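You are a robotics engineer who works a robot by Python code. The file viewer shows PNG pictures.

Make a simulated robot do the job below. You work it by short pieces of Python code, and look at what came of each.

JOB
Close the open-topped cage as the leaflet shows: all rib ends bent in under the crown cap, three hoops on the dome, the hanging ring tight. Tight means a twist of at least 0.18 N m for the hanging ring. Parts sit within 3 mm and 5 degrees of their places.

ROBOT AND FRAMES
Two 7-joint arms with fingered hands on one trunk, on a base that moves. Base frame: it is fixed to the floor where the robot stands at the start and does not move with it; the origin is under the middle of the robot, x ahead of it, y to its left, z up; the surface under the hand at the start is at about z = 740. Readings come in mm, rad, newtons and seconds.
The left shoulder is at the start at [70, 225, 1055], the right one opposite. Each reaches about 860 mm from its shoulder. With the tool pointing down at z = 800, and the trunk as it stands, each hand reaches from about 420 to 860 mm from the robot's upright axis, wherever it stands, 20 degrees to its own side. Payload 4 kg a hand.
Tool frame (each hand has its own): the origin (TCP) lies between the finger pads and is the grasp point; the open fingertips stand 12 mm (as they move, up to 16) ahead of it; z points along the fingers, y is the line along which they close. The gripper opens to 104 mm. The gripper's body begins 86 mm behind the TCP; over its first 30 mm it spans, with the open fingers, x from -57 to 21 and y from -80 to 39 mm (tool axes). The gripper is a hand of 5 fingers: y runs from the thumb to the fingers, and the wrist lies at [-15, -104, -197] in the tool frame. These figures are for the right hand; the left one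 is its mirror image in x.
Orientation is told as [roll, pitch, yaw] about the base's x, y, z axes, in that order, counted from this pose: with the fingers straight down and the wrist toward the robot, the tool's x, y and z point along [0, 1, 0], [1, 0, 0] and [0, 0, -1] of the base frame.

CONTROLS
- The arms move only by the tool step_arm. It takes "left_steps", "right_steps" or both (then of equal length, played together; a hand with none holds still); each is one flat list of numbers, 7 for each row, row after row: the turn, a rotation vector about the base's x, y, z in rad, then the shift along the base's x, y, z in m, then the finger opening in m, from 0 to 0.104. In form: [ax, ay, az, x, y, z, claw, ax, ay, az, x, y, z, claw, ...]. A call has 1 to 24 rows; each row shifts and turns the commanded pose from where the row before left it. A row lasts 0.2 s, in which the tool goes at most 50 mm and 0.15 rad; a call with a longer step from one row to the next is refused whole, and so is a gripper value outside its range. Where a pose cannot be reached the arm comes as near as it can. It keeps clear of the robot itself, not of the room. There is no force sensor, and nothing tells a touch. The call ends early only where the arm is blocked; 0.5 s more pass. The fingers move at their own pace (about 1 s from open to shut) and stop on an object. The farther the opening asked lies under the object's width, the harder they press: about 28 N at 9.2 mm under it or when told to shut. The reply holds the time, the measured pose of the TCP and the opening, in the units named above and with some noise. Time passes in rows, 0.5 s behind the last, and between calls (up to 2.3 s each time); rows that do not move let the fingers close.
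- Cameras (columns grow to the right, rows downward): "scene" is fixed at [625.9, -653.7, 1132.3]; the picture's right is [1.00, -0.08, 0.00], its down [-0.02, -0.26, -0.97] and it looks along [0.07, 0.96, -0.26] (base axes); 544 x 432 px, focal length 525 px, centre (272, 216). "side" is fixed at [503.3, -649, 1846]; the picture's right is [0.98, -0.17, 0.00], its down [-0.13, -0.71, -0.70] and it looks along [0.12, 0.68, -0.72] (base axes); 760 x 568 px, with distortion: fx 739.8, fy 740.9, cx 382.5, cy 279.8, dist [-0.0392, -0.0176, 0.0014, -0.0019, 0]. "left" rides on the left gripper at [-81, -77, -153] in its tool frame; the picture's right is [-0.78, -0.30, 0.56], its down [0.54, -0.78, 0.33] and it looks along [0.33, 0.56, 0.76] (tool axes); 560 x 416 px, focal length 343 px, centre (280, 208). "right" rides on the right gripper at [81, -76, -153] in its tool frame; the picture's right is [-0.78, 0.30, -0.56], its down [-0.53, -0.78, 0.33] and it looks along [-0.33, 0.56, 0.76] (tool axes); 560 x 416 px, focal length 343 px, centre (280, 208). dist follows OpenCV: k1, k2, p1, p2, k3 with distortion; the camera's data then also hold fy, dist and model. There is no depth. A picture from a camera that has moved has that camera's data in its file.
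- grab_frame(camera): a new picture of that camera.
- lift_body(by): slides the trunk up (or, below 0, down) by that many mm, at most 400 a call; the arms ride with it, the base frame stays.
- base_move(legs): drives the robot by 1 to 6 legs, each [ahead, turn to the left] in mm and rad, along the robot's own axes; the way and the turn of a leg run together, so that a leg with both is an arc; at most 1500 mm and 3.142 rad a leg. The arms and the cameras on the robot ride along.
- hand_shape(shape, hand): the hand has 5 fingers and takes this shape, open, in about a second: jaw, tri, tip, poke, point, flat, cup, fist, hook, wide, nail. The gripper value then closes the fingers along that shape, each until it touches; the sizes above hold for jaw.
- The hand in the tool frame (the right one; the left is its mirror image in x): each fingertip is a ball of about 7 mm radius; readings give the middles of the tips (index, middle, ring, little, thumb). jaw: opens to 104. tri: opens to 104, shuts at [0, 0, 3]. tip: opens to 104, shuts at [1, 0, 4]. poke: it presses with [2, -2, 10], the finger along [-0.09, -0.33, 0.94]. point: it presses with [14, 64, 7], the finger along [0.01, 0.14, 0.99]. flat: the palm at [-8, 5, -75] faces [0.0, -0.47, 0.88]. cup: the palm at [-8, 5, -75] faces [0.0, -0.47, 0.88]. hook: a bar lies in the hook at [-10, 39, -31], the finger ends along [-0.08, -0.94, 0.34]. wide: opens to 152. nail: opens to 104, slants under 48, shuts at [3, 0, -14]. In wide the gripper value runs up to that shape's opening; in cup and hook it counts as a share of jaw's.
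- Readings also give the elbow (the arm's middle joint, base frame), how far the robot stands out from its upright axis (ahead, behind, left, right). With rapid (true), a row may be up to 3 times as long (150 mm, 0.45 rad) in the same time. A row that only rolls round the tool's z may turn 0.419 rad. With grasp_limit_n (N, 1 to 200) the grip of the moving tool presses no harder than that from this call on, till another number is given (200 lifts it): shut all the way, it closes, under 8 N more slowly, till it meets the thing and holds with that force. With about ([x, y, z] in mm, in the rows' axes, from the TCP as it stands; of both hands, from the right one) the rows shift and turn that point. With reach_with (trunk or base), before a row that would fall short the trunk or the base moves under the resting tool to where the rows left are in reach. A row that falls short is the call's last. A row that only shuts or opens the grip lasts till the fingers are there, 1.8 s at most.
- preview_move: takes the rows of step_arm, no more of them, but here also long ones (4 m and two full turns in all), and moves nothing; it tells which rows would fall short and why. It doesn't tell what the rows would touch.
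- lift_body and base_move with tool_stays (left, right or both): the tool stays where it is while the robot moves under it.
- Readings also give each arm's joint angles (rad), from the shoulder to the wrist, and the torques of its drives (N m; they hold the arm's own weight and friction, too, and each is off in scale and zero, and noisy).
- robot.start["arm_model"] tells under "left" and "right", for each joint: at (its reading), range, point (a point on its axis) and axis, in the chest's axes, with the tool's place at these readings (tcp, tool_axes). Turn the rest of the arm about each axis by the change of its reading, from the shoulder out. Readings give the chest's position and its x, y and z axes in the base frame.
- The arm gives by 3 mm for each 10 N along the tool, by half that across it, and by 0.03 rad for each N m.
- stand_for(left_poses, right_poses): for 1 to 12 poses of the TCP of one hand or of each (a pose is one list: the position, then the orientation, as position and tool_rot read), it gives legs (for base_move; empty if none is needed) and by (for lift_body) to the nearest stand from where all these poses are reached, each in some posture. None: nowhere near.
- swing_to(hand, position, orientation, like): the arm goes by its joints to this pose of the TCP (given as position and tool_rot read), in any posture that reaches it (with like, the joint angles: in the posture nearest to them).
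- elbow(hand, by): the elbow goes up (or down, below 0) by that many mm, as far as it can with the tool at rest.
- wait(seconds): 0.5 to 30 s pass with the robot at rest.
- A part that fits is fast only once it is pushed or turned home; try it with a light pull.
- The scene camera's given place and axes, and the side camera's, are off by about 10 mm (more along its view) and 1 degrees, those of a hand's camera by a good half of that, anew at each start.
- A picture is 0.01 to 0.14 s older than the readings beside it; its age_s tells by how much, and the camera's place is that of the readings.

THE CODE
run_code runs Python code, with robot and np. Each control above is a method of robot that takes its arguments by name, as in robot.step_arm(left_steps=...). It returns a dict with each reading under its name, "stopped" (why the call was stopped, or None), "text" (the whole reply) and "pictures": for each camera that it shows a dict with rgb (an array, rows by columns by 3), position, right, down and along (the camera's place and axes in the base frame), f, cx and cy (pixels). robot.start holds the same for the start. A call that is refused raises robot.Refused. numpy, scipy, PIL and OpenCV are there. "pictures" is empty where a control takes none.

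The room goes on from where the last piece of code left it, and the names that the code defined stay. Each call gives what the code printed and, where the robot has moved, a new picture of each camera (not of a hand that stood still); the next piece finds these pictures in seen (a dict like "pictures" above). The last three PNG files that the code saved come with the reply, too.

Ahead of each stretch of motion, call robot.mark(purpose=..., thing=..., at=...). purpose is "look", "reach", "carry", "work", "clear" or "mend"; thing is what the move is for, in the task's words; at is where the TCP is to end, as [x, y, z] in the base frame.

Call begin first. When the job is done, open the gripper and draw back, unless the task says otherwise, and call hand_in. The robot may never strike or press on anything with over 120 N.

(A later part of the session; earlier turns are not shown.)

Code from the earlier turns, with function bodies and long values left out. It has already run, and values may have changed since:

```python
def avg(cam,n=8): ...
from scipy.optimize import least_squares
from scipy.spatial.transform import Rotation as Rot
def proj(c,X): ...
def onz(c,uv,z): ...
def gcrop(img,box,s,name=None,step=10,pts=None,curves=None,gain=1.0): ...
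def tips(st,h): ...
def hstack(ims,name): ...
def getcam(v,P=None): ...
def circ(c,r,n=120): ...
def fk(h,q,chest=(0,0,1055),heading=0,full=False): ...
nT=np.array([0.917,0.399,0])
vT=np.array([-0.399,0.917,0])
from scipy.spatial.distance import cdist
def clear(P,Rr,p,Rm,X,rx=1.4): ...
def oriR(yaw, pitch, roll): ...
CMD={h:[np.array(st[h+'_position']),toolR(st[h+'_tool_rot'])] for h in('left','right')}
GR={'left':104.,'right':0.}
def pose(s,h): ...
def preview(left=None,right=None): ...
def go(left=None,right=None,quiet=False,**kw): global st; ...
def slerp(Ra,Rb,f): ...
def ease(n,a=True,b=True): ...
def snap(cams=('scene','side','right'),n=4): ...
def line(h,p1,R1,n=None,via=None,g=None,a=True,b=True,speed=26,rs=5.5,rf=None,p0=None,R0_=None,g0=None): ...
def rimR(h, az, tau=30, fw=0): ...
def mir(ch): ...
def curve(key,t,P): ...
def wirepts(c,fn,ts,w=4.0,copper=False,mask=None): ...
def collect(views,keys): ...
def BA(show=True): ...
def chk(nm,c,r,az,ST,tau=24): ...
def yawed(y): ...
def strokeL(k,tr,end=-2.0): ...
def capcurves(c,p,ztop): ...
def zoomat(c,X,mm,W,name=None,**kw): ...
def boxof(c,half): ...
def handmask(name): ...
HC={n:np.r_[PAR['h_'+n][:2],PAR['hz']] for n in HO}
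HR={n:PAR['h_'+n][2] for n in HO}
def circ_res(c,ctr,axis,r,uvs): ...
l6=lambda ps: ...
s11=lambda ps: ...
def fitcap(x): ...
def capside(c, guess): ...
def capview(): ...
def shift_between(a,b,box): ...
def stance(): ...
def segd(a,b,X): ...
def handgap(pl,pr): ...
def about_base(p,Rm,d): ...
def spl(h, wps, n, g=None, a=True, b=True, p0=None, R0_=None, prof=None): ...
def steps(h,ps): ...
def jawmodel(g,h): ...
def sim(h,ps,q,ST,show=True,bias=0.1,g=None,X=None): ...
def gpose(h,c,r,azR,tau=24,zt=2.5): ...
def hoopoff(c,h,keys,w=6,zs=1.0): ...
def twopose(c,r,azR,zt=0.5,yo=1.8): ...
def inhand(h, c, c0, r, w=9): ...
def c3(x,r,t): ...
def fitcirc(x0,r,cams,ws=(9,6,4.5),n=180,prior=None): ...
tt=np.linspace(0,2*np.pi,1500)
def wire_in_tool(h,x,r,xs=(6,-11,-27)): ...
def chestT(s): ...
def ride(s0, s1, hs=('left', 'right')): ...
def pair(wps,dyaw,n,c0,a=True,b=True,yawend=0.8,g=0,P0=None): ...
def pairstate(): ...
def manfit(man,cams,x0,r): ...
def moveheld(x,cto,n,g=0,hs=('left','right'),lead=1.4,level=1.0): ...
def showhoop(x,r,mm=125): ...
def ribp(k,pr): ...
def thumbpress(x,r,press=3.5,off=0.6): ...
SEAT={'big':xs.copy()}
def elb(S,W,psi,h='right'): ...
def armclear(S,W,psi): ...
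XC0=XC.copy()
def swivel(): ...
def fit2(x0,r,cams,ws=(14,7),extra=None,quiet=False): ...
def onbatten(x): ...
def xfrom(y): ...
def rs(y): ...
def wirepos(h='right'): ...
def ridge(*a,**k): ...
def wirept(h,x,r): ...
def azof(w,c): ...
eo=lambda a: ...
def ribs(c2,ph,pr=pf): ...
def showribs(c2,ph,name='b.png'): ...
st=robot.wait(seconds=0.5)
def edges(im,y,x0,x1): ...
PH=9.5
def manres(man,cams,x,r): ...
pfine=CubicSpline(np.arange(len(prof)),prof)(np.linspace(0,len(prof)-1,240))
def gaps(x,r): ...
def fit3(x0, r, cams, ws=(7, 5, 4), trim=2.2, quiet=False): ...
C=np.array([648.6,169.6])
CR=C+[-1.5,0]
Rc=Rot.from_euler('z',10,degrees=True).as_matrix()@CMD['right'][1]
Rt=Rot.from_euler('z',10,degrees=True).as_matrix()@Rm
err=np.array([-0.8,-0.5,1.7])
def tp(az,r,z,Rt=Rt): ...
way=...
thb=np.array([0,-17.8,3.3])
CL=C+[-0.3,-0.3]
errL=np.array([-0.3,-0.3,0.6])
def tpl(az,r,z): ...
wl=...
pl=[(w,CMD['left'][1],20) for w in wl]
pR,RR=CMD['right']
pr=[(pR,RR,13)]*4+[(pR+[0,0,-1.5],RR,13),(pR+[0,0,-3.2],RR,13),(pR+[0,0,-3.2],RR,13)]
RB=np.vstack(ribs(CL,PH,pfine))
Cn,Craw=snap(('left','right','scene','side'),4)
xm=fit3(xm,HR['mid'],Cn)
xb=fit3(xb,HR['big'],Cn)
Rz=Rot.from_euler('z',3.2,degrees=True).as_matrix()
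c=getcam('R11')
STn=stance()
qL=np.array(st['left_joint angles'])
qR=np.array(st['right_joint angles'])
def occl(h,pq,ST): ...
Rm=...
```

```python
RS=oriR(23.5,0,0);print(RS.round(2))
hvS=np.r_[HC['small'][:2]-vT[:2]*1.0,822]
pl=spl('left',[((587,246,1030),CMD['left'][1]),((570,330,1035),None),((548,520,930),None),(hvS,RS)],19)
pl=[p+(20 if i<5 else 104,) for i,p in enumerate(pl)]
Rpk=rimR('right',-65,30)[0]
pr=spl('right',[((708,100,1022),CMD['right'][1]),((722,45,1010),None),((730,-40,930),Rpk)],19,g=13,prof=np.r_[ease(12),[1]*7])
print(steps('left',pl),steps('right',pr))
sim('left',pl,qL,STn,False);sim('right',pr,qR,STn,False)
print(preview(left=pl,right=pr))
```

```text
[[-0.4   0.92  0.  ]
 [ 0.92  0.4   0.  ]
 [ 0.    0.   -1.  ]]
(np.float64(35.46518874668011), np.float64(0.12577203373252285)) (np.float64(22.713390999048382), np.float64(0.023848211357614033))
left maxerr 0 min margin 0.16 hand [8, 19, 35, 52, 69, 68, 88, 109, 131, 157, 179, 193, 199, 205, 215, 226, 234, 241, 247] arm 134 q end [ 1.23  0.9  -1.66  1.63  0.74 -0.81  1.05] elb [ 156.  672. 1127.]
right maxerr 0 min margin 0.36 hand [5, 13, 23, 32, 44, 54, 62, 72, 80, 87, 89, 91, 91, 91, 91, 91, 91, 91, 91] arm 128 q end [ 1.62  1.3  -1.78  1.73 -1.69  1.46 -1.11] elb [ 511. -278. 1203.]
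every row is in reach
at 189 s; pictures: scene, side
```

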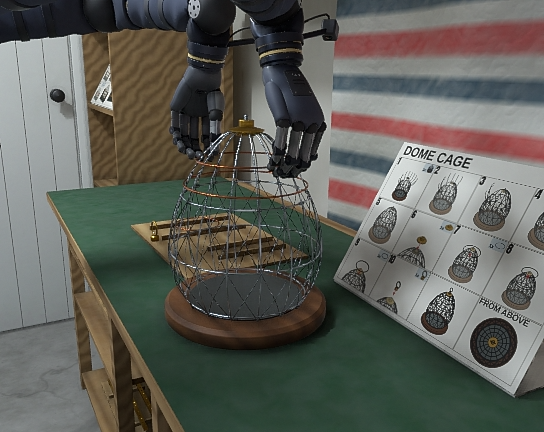

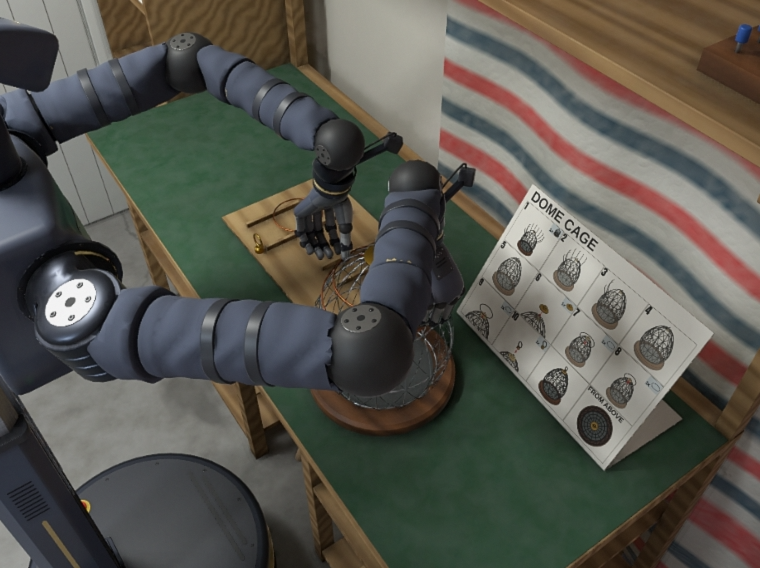

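```python
robot.mark(purpose='reach',thing='small hoop',at=[539.6,625.2,760])
go(left=pl,right=pr)
st=robot.hand_shape(shape='wide',hand='left');GR['left']=152;print(st['left_grip_width'],st['left_fingertips'],st['left_position'])
Cn,Craw=snap(('left','scene','side'),4)
xm=fit3(xm,HR['mid'],{k:Cn[k] for k in('scene','side')});xb=fit3(xb,HR['big'],{k:Cn[k] for k in('scene','side')})
print(hoopoff(Cn['left'],'left',['small'],w=9,zs=.5))
gcrop(Cn['left']['rgb'],(130,60,560,416),3,'b.png',step=20,curves=[proj(Cn['left'],circ(HC['small'],HR['small'],100))])
hstack([zoomat(Cn[h],xm[:3],115,900,curves=[proj(Cn[h],c3(x,r,tt[::25])) for x,r in((xm,HR['mid']),(xb,HR['big']))],gain=1.4) for h in('scene','side')],'a.png')
```

```text
left t 193.4 pos [539.4 623.9 820.6] err [-0.16 -1.26 -1.4 ] rot err [-0.09 -0.23 -0.24] grip 101.2 
   q [1.555, 0.831, -2.122, 1.639, 0.759, -0.658, 1.304] tau [16.69, 0.14, 6.96, -0.21, -0.43, 0.19, 0.05]
right t 193.4 pos [727.9 -39.  931.4] err [-2.1  1.   1.4] rot err [0.44 0.48 0.23] grip 13.6 
   q [1.826, 1.293, -2.012, 1.731, -1.634, 1.419, -1.115] tau [9.05, -2.07, 9.05, -0.64, -0.08, -0.01, 0.21]
150.5 [[-5.7, 82.2, -14.2], [11.3, 81.1, -11.1], [27.9, 78.7, -13.6], [44.6, 75.2, -35.4], [-1.4, -83.2, -13.3]] [539.5, 623.5, 820.9]
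fit [647.6 170.5 999.4] [-0.28 -0.1 ] [('scene', 110), ('side', 74)] []
fit [648.5 169.8 962.1] [0.57 0.45] [('scene', 95), ('side', 69)] []
(array([ 1.6 ,  2.21, -4.92]), 50, np.float64(1.2025376925776095))
box (171, 85, 319, 233) scale 6
box (308, 205, 452, 349) scale 6
at 194 s; pictures: scene, right, left, side, b.png, a.png
```

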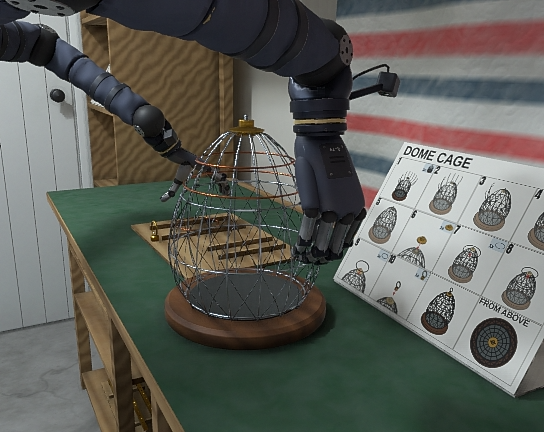

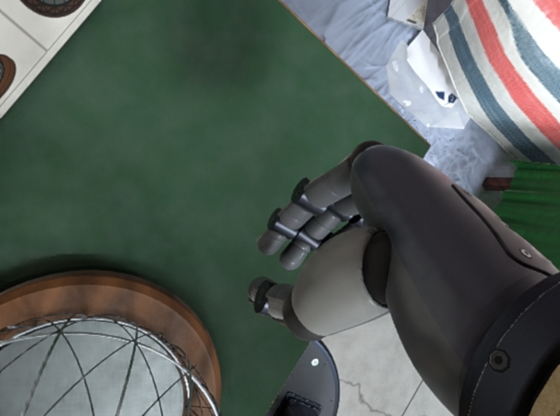

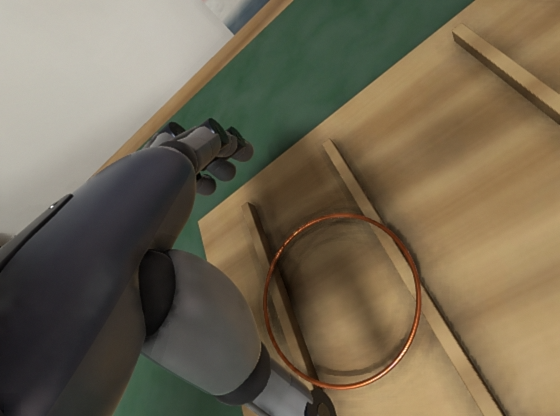

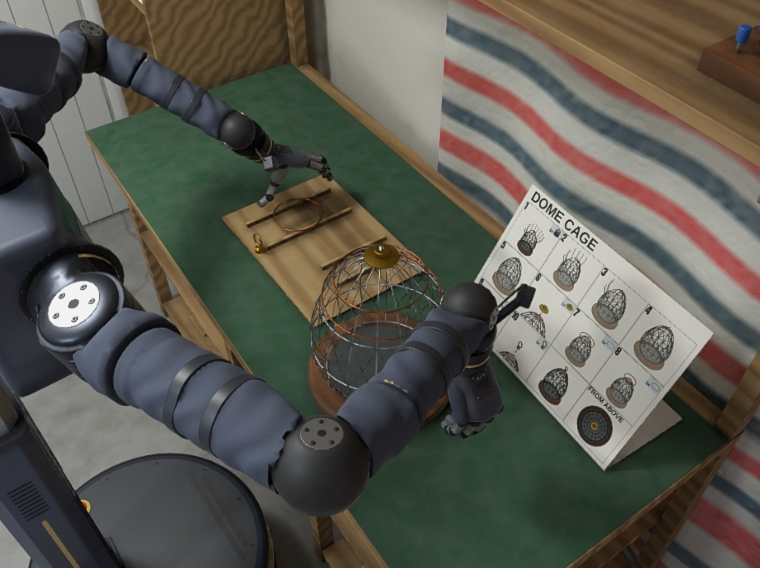

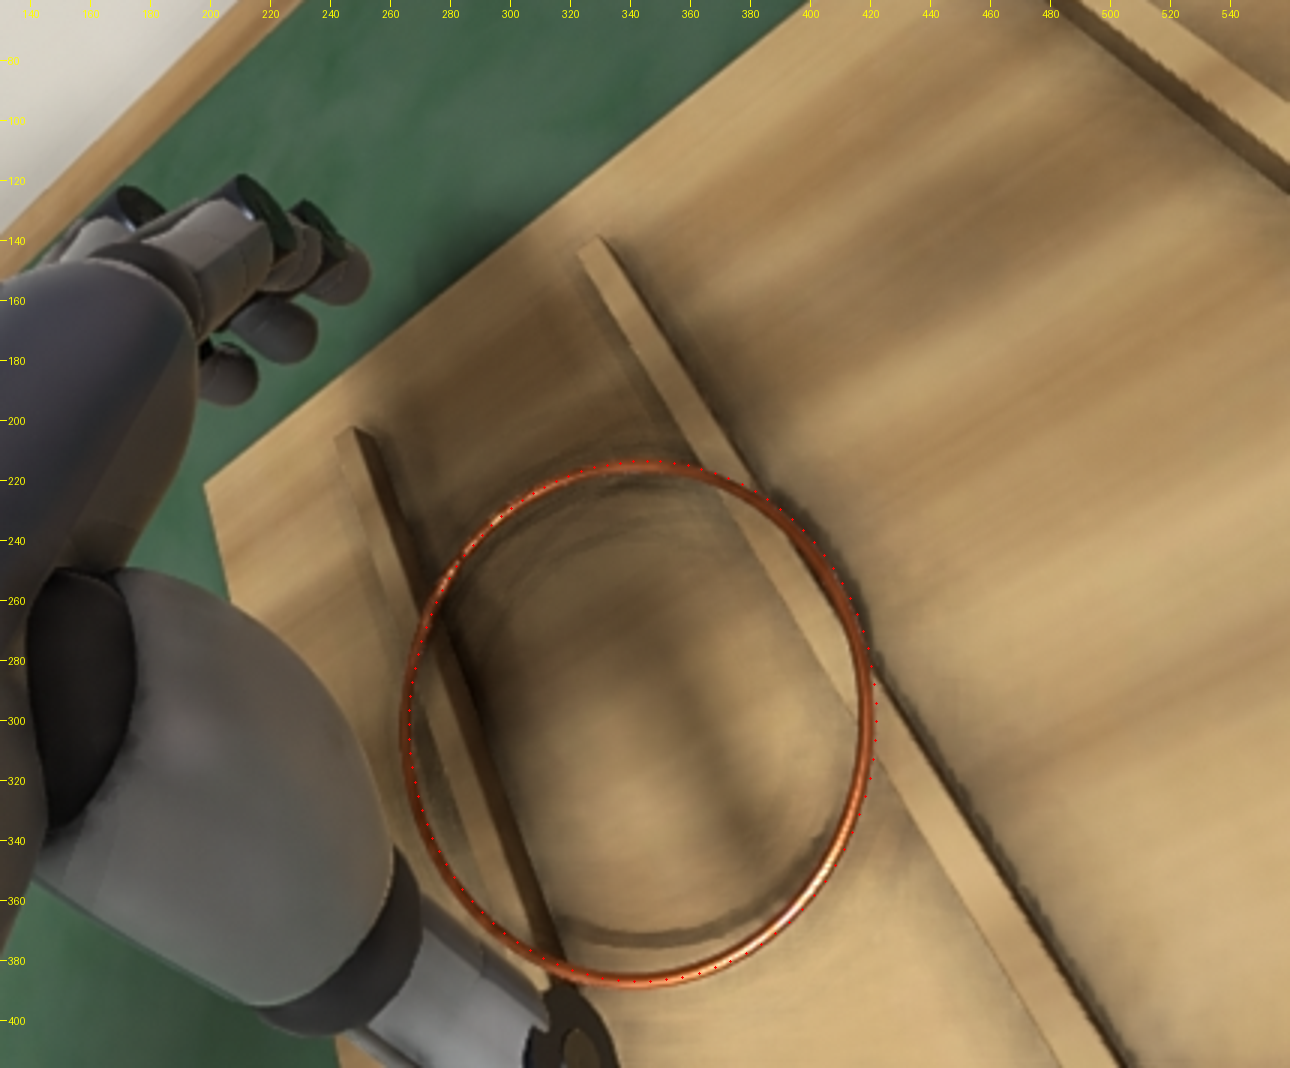

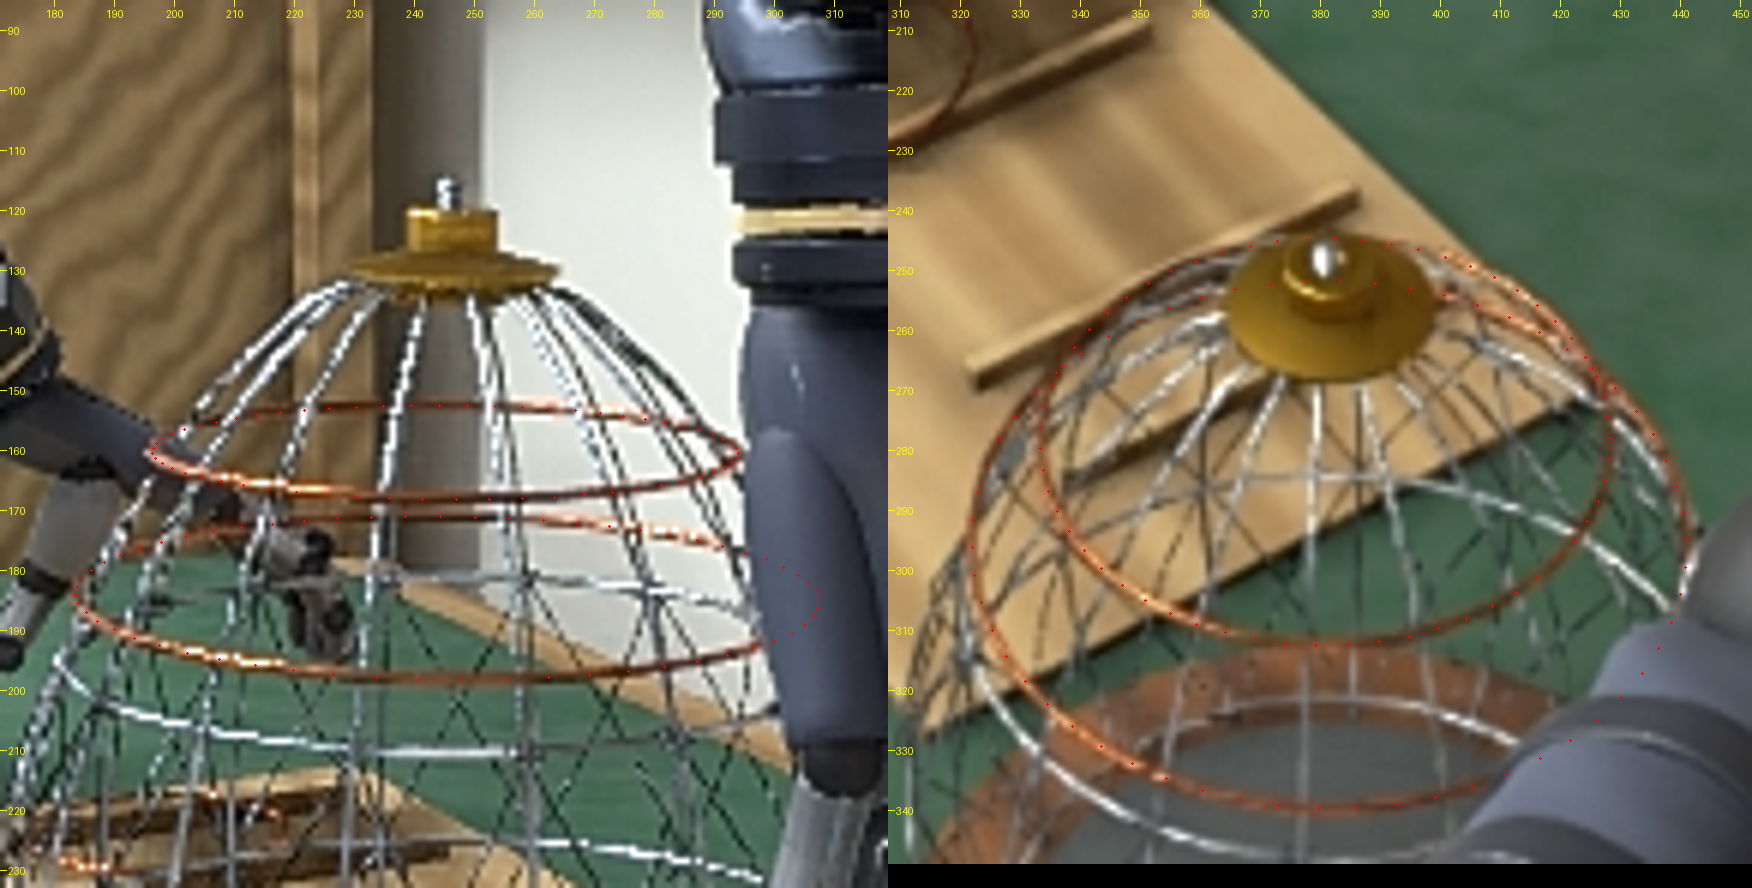

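```python
def flatfit(c,h,x0,r,zs=1.5):
    x=np.array(x0,float)
    for w in(9,5):
        o=ridge(c,h,x,r,w,180);s=least_squares(lambda d:np.r_[((proj(c,c3(x,r,o[:,0])+d)-o[:,1:3])*o[:,3:5]).sum(1)/0.8,(x[2]+d[2]-x0[2])/zs*3],np.zeros(3),loss='soft_l1');x[:3]+=s.x
    print('flat',x[:3].round(1),len(o),np.sqrt(np.mean(s.fun**2)).round(2));return x
xs_=flatfit(Cn['left'],'left',np.r_[HC['small'],0,0],HR['small'],0.5)
err=pose(st,'left')[0]-CMD['left'][0]
tg=np.r_[xs_[:2]-vT[:2]*1.0,776]-[0,-0.8,0]
go(left=line('left',tg,RS,n=4,g=122));print(st['left_fingertips'])
Cn,Craw=snap(('left',),4)
xs_=flatfit(Cn['left'],'left',np.r_[xs_[:2],761.3,0,0],HR['small'],0.5);p,Rm=pose(st,'left');print((xs_[:3]-p)@Rm)
gcrop(Cn['left']['rgb'],(130,60,560,416),3,'b.png',step=20,curves=[proj(Cn['left'],c3(xs_,HR['small'],tt[::15]))],pts=proj(Cn['left'],tips(st,'left')))
```

```text
flat [539.  628.2 760.7] 85 0.78
left t 195.6 pos [539.2 626.3 774.9] err [-0.19 -1.82 -1.1 ] rot err [-0.14 -0.25 -0.18] grip 124.2 
   q [1.421, 0.784, -2.093, 1.527, 0.651, -0.597, 1.368] tau [16.82, 0.99, 6.63, -0.05, -0.4, 0.24, 0.06]
[[-6.0, 68.0, -2.8], [11.7, 68.0, -0.9], [27.4, 68.8, -4.4], [42.8, 65.9, -25.1], [0.1, -68.9, -3.3]]
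flat [539.6 626.9 761.2] 66 0.46
[ 0.48  0.59 13.67]
at 196 s; pictures: scene, left, side, b.png
```

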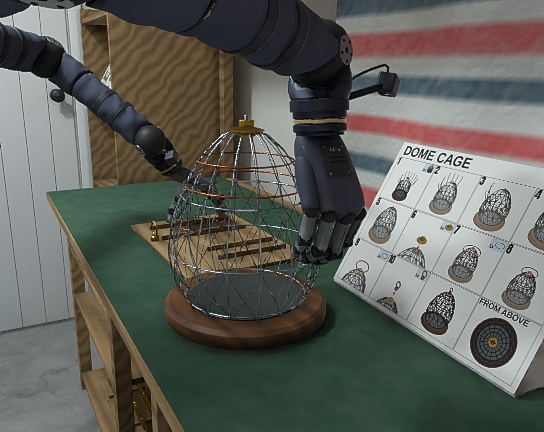

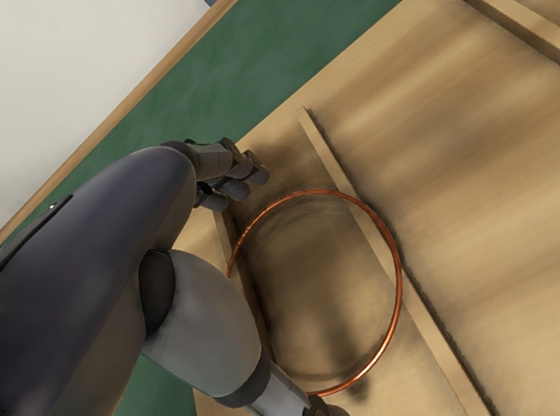

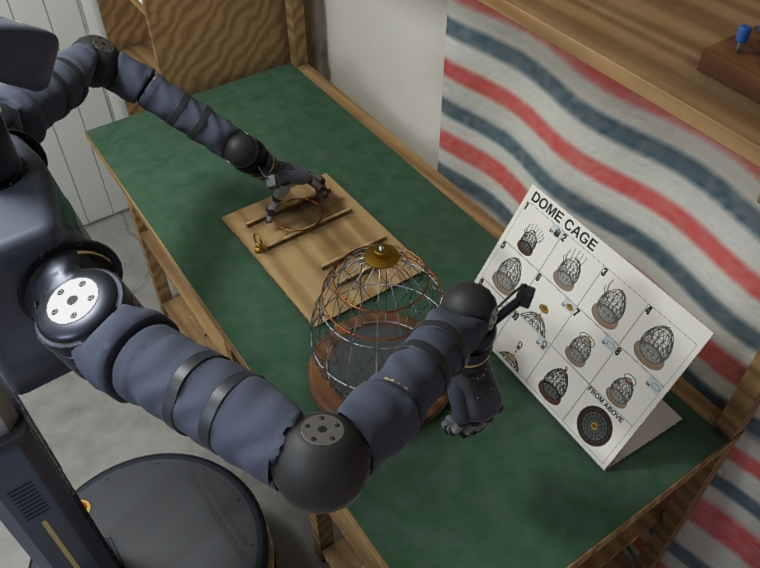

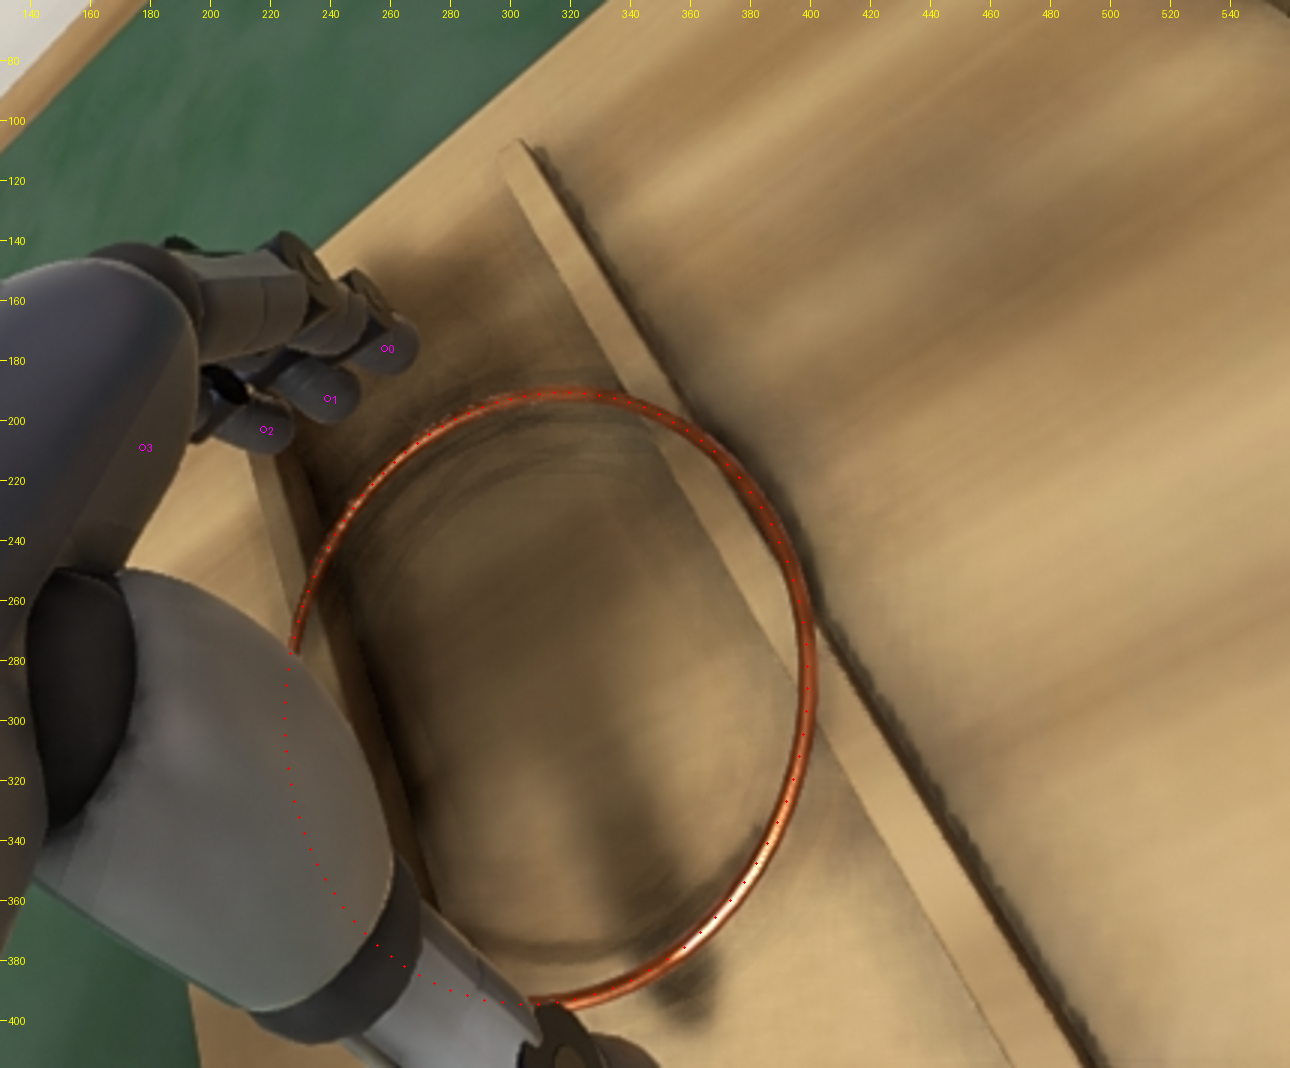

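```python
p,Rm=pose(st,'left');d=np.r_[(xs_[:2]-vT[:2]*1.5-p[:2]),758.6-p[2]-0.6];p0=CMD['left'][0]
go(left=[(p0+d*f,RS,122) for f in(.4,.8,1)]+[(p0+d,RS,116),(p0+d,RS,0),(p0+d,RS,0)],grasp_limit_n=5);print(st['left_fingertips'],tips(st,'left')[:,2])
Cn,Craw=snap(('left',),4)
xs_=flatfit(Cn['left'],'left',np.r_[xs_[:2],761.3,0,0],HR['small'],0.5);p,Rm=pose(st,'left');print((xs_[:3]-p)@Rm)
T=tips(st,'left');print(cdist(T,c3(xs_,HR['small'],tt)).min(1))
gcrop(Cn['left']['rgb'],(130,60,560,416),3,'b.png',step=20,curves=[proj(Cn['left'],c3(xs_,HR['small'],tt[::15]))],pts=proj(Cn['left'],T))
```

```text
left t 198.2 pos [540.6 625.8 760. ] err [ 0.2  -1.59  0.9 ] rot err [-0.14 -0.25 -0.18] grip 109.2 
   q [1.375, 0.766, -2.079, 1.489, 0.62, -0.579, 1.384] tau [16.55, 0.22, 5.2, 0.06, -0.21, 0.19, 0.0]
[[-6.0, 62.1, 1.0], [11.3, 60.7, 2.7], [28.6, 56.9, -0.5], [42.1, 54.2, -17.6], [0.2, -61.4, 0.4]] [759.21 757.44 760.56 777.59 759.42]
flat [540.3 628.2 761.3] 56 0.35
[ 2.32  0.66 -1.28]
[ 7.43  6.99  7.24 20.16  7.46]
at 198 s; pictures: scene, left, side, b.png
```

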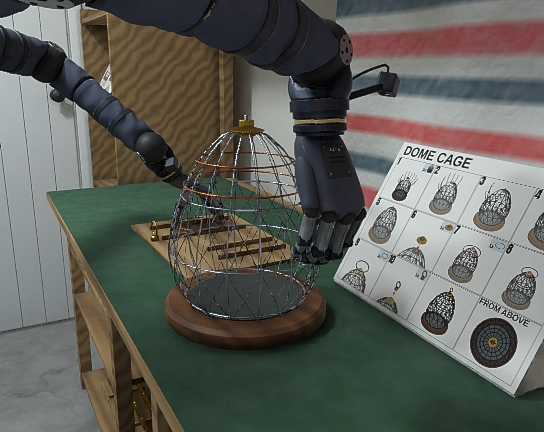

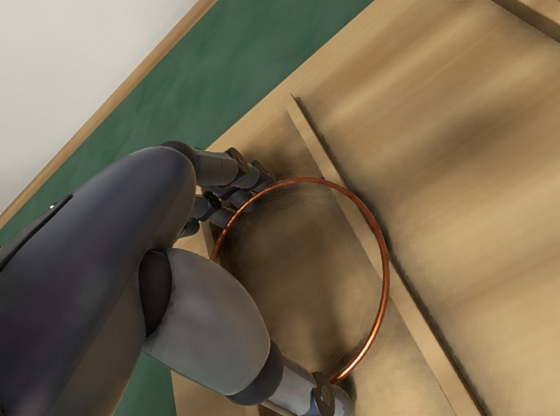

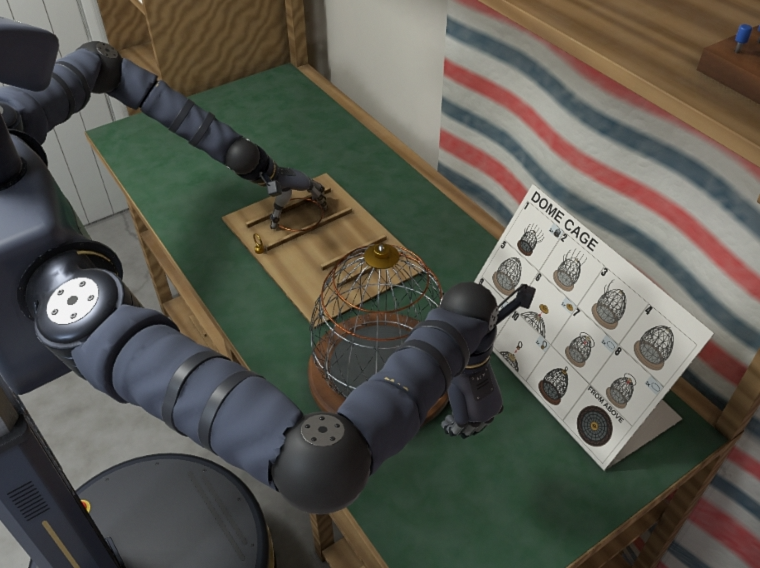

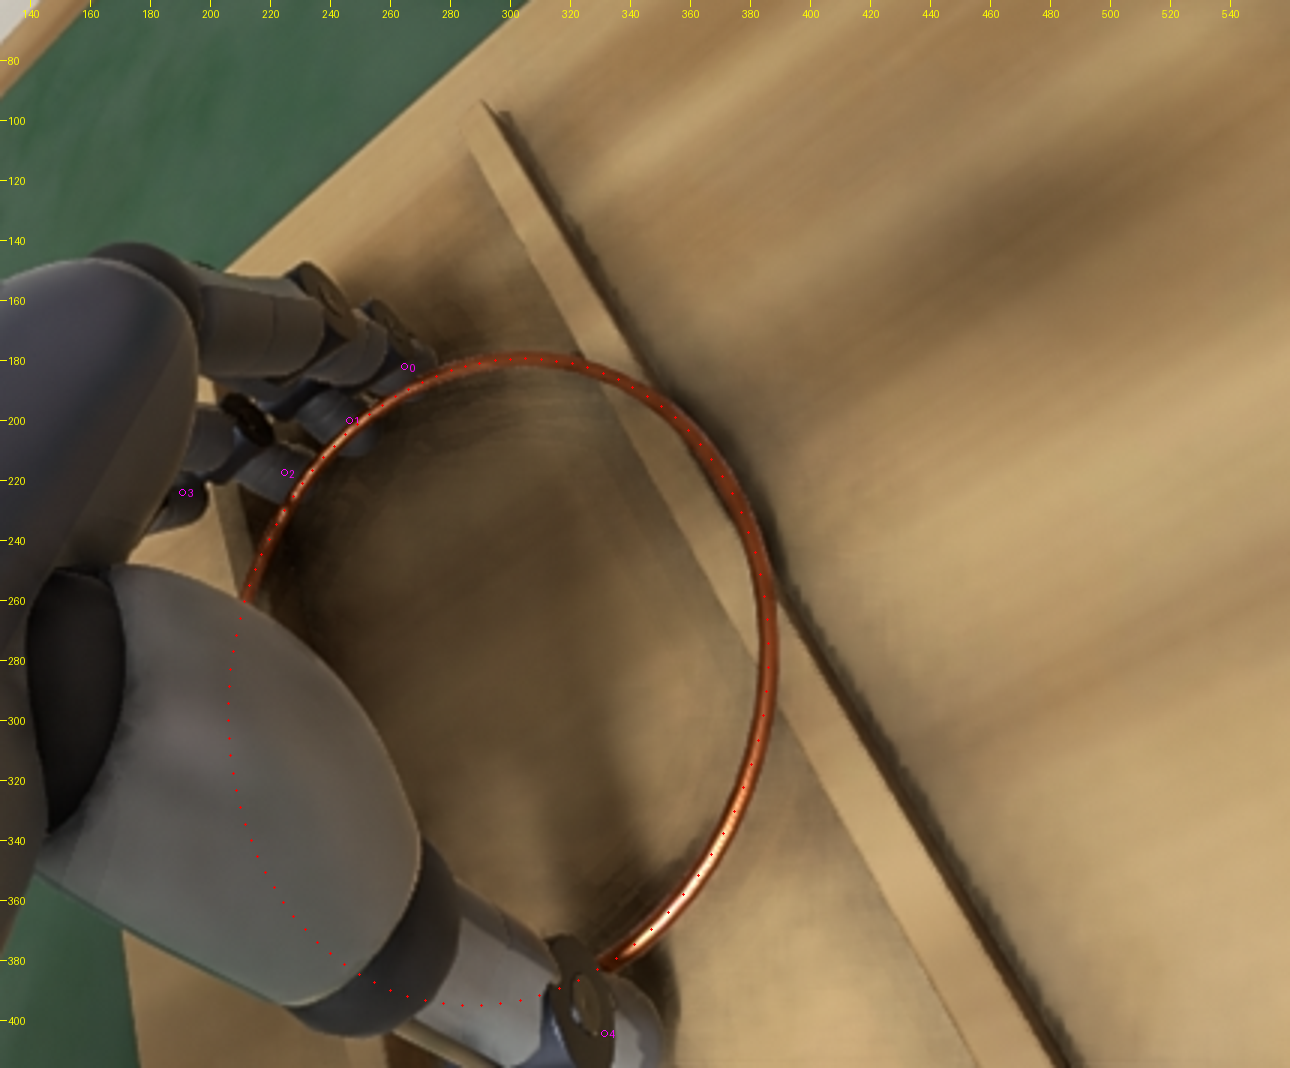

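```python
robot.mark(purpose='carry',thing='small hoop',at=[648,168,1024])
def inhand_pts(c):
    cT=dict(c);return c
p0=CMD['left'][0];ca=Cn['left'];pa=pose(st,'left');xT=xs_.copy()
def resid(cnew):
    c=dict(ca);c['rgb']=cnew['rgb'];o=ridge(c,'left',xT,HR['small'],9,180)
    s=least_squares(lambda y:np.r_[((proj(c,c3(xT+y,HR['small'],o[:,0]))-o[:,1:3])*o[:,3:5]).sum(1)/.6,y[:2]/0.4],np.zeros(5),loss='soft_l1');y=s.x
    W0=c3(xT,HR['small'],tt);W1=c3(xT+y,HR['small'],tt);T0=(W0-pa[0])@pa[1]
    return y[:3].round(2),np.degrees(y[3:]).round(2),'dz fingers/thumb',(W1-W0)[[T0[:,1].argmax(),T0[:,1].argmin()],2].round(2)
print(resid(ca))
go(left=[(p0+[0,0,z],RS,0) for z in(3,11,20)]);print(st['left_fingertips'])
print(resid(avg('left',3)))
st=robot.wait(seconds=1.5);c2=avg('left',3);print(resid(c2),st['left_fingertips'],st['left_grip_width'])
gcrop(c2['rgb'],(130,60,560,416),3,'b.png',step=20,curves=[proj(ca,c3(xT,HR['small'],tt[::15]))])
```

```text
(array([-0. ,  0.1,  0.9]), array([1.57, 0.24]), 'dz fingers/thumb', array([1.28, 0.51]))
left t 199.1 pos [540.8 627.7 778.4] err [ 0.4   0.31 -0.7 ] rot err [-0.1  -0.35 -0.18] grip 98.2 
   q [1.445, 0.784, -2.114, 1.536, 0.663, -0.597, 1.372] tau [17.54, 0.31, 6.37, -0.43, -0.24, 0.36, 0.0]
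[[-6.0, 62.1, 1.0], [11.3, 60.7, 2.7], [28.1, 56.2, -0.5], [42.1, 54.2, -17.6], [-0.9, -61.6, 0.4]]
(array([ 0.44, -0.19, -1.04]), array([9.16, 3.06]), 'dz fingers/thumb', array([-0.27, -1.83]))
(array([ 0.37, -0.09, -1.83]), array([24.1 ,  4.37]), 'dz fingers/thumb', array([ 3.29, -7.01])) [[-6.3, 59.4, 2.6], [10.8, 59.0, 2.5], [27.0, 55.6, 1.4], [42.1, 54.2, -17.6], [-0.2, -63.6, -0.6]] 106.4
at 201 s; pictures: scene, left, side, b.png
```

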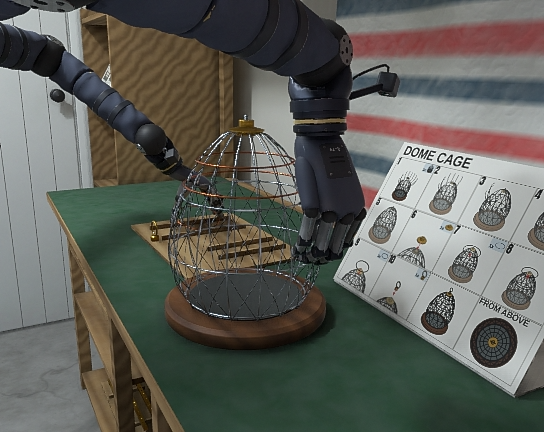

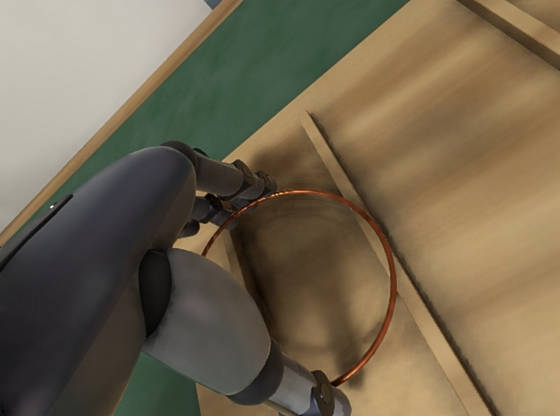

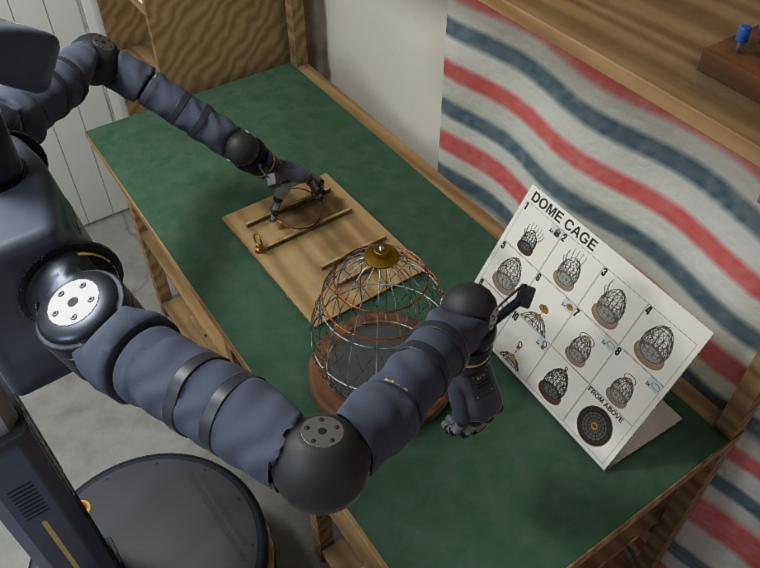

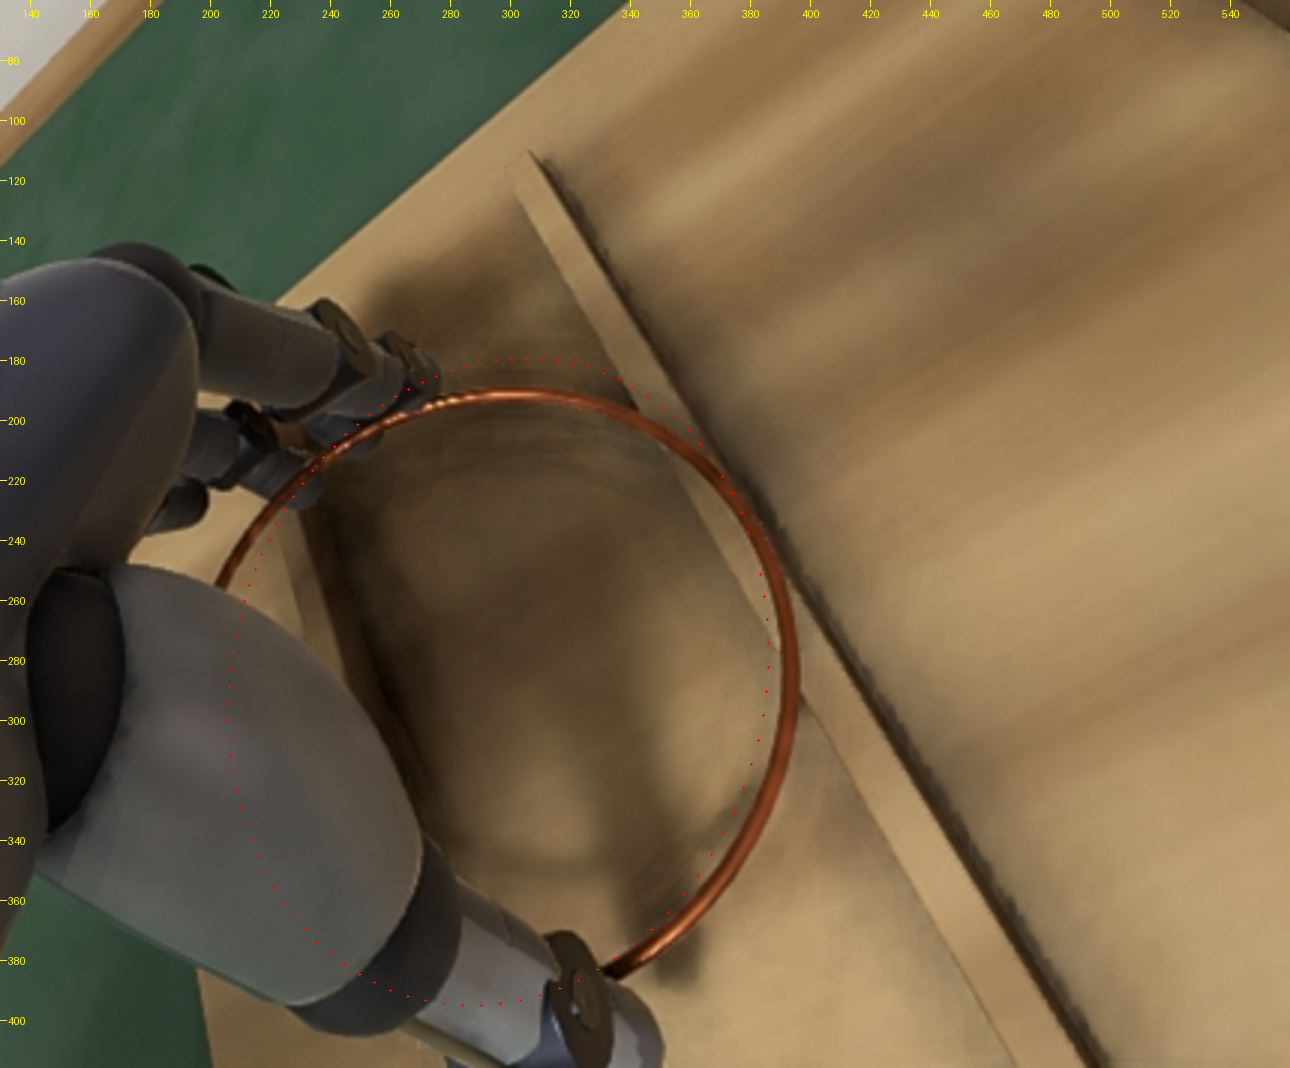

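```python
robot.mark(purpose='mend',thing='small hoop',at=[542,623,757])
p0=CMD['left'][0]
go(left=[(p0+[0,0,z],RS,g) for z,g in((-6,0),(-14,0),(-19,0),(-20.5,0),(-20.5,121),(-20.5,121))]);print(st['left_fingertips'])
Cn,Craw=snap(('left',),4)
xs_=flatfit(Cn['left'],'left',np.r_[xs_[:2],761.3,0,0],HR['small'],0.5);p,Rm=pose(st,'left');print((xs_[:3]-p)@Rm)
gcrop(Cn['left']['rgb'],(130,60,560,416),3,'b.png',step=20,curves=[proj(Cn['left'],c3(xs_,HR['small'],tt[::15]))])
Cq,_=snap(('scene','side'),6)
hstack([zoomat(Cq[h],p+[0,0,40],95,900,gain=1.6) for h in('scene','side')],'a.png')
```

```text
left t 203.1 pos [541.  625.4 758.2] err [ 0.6  -1.99 -0.4 ] rot err [-0.1  -0.35 -0.18] grip 117.3 
   q [1.389, 0.763, -2.094, 1.491, 0.621, -0.578, 1.395] tau [17.27, 0.48, 6.18, -0.08, -0.29, 0.23, 0.02]
[[-4.3, 63.8, 1.6], [10.0, 67.2, -0.2], [28.2, 67.9, -4.2], [42.7, 65.0, -25.4], [0.6, -68.2, -3.8]]
flat [537.2 628.3 761.2] 55 0.5
[ 4.11 -2.32 -3.04]
box (158, 170, 236, 248) scale 12
box (253, 157, 341, 245) scale 10
at 203 s; pictures: scene, left, side, b.png, a.png
```

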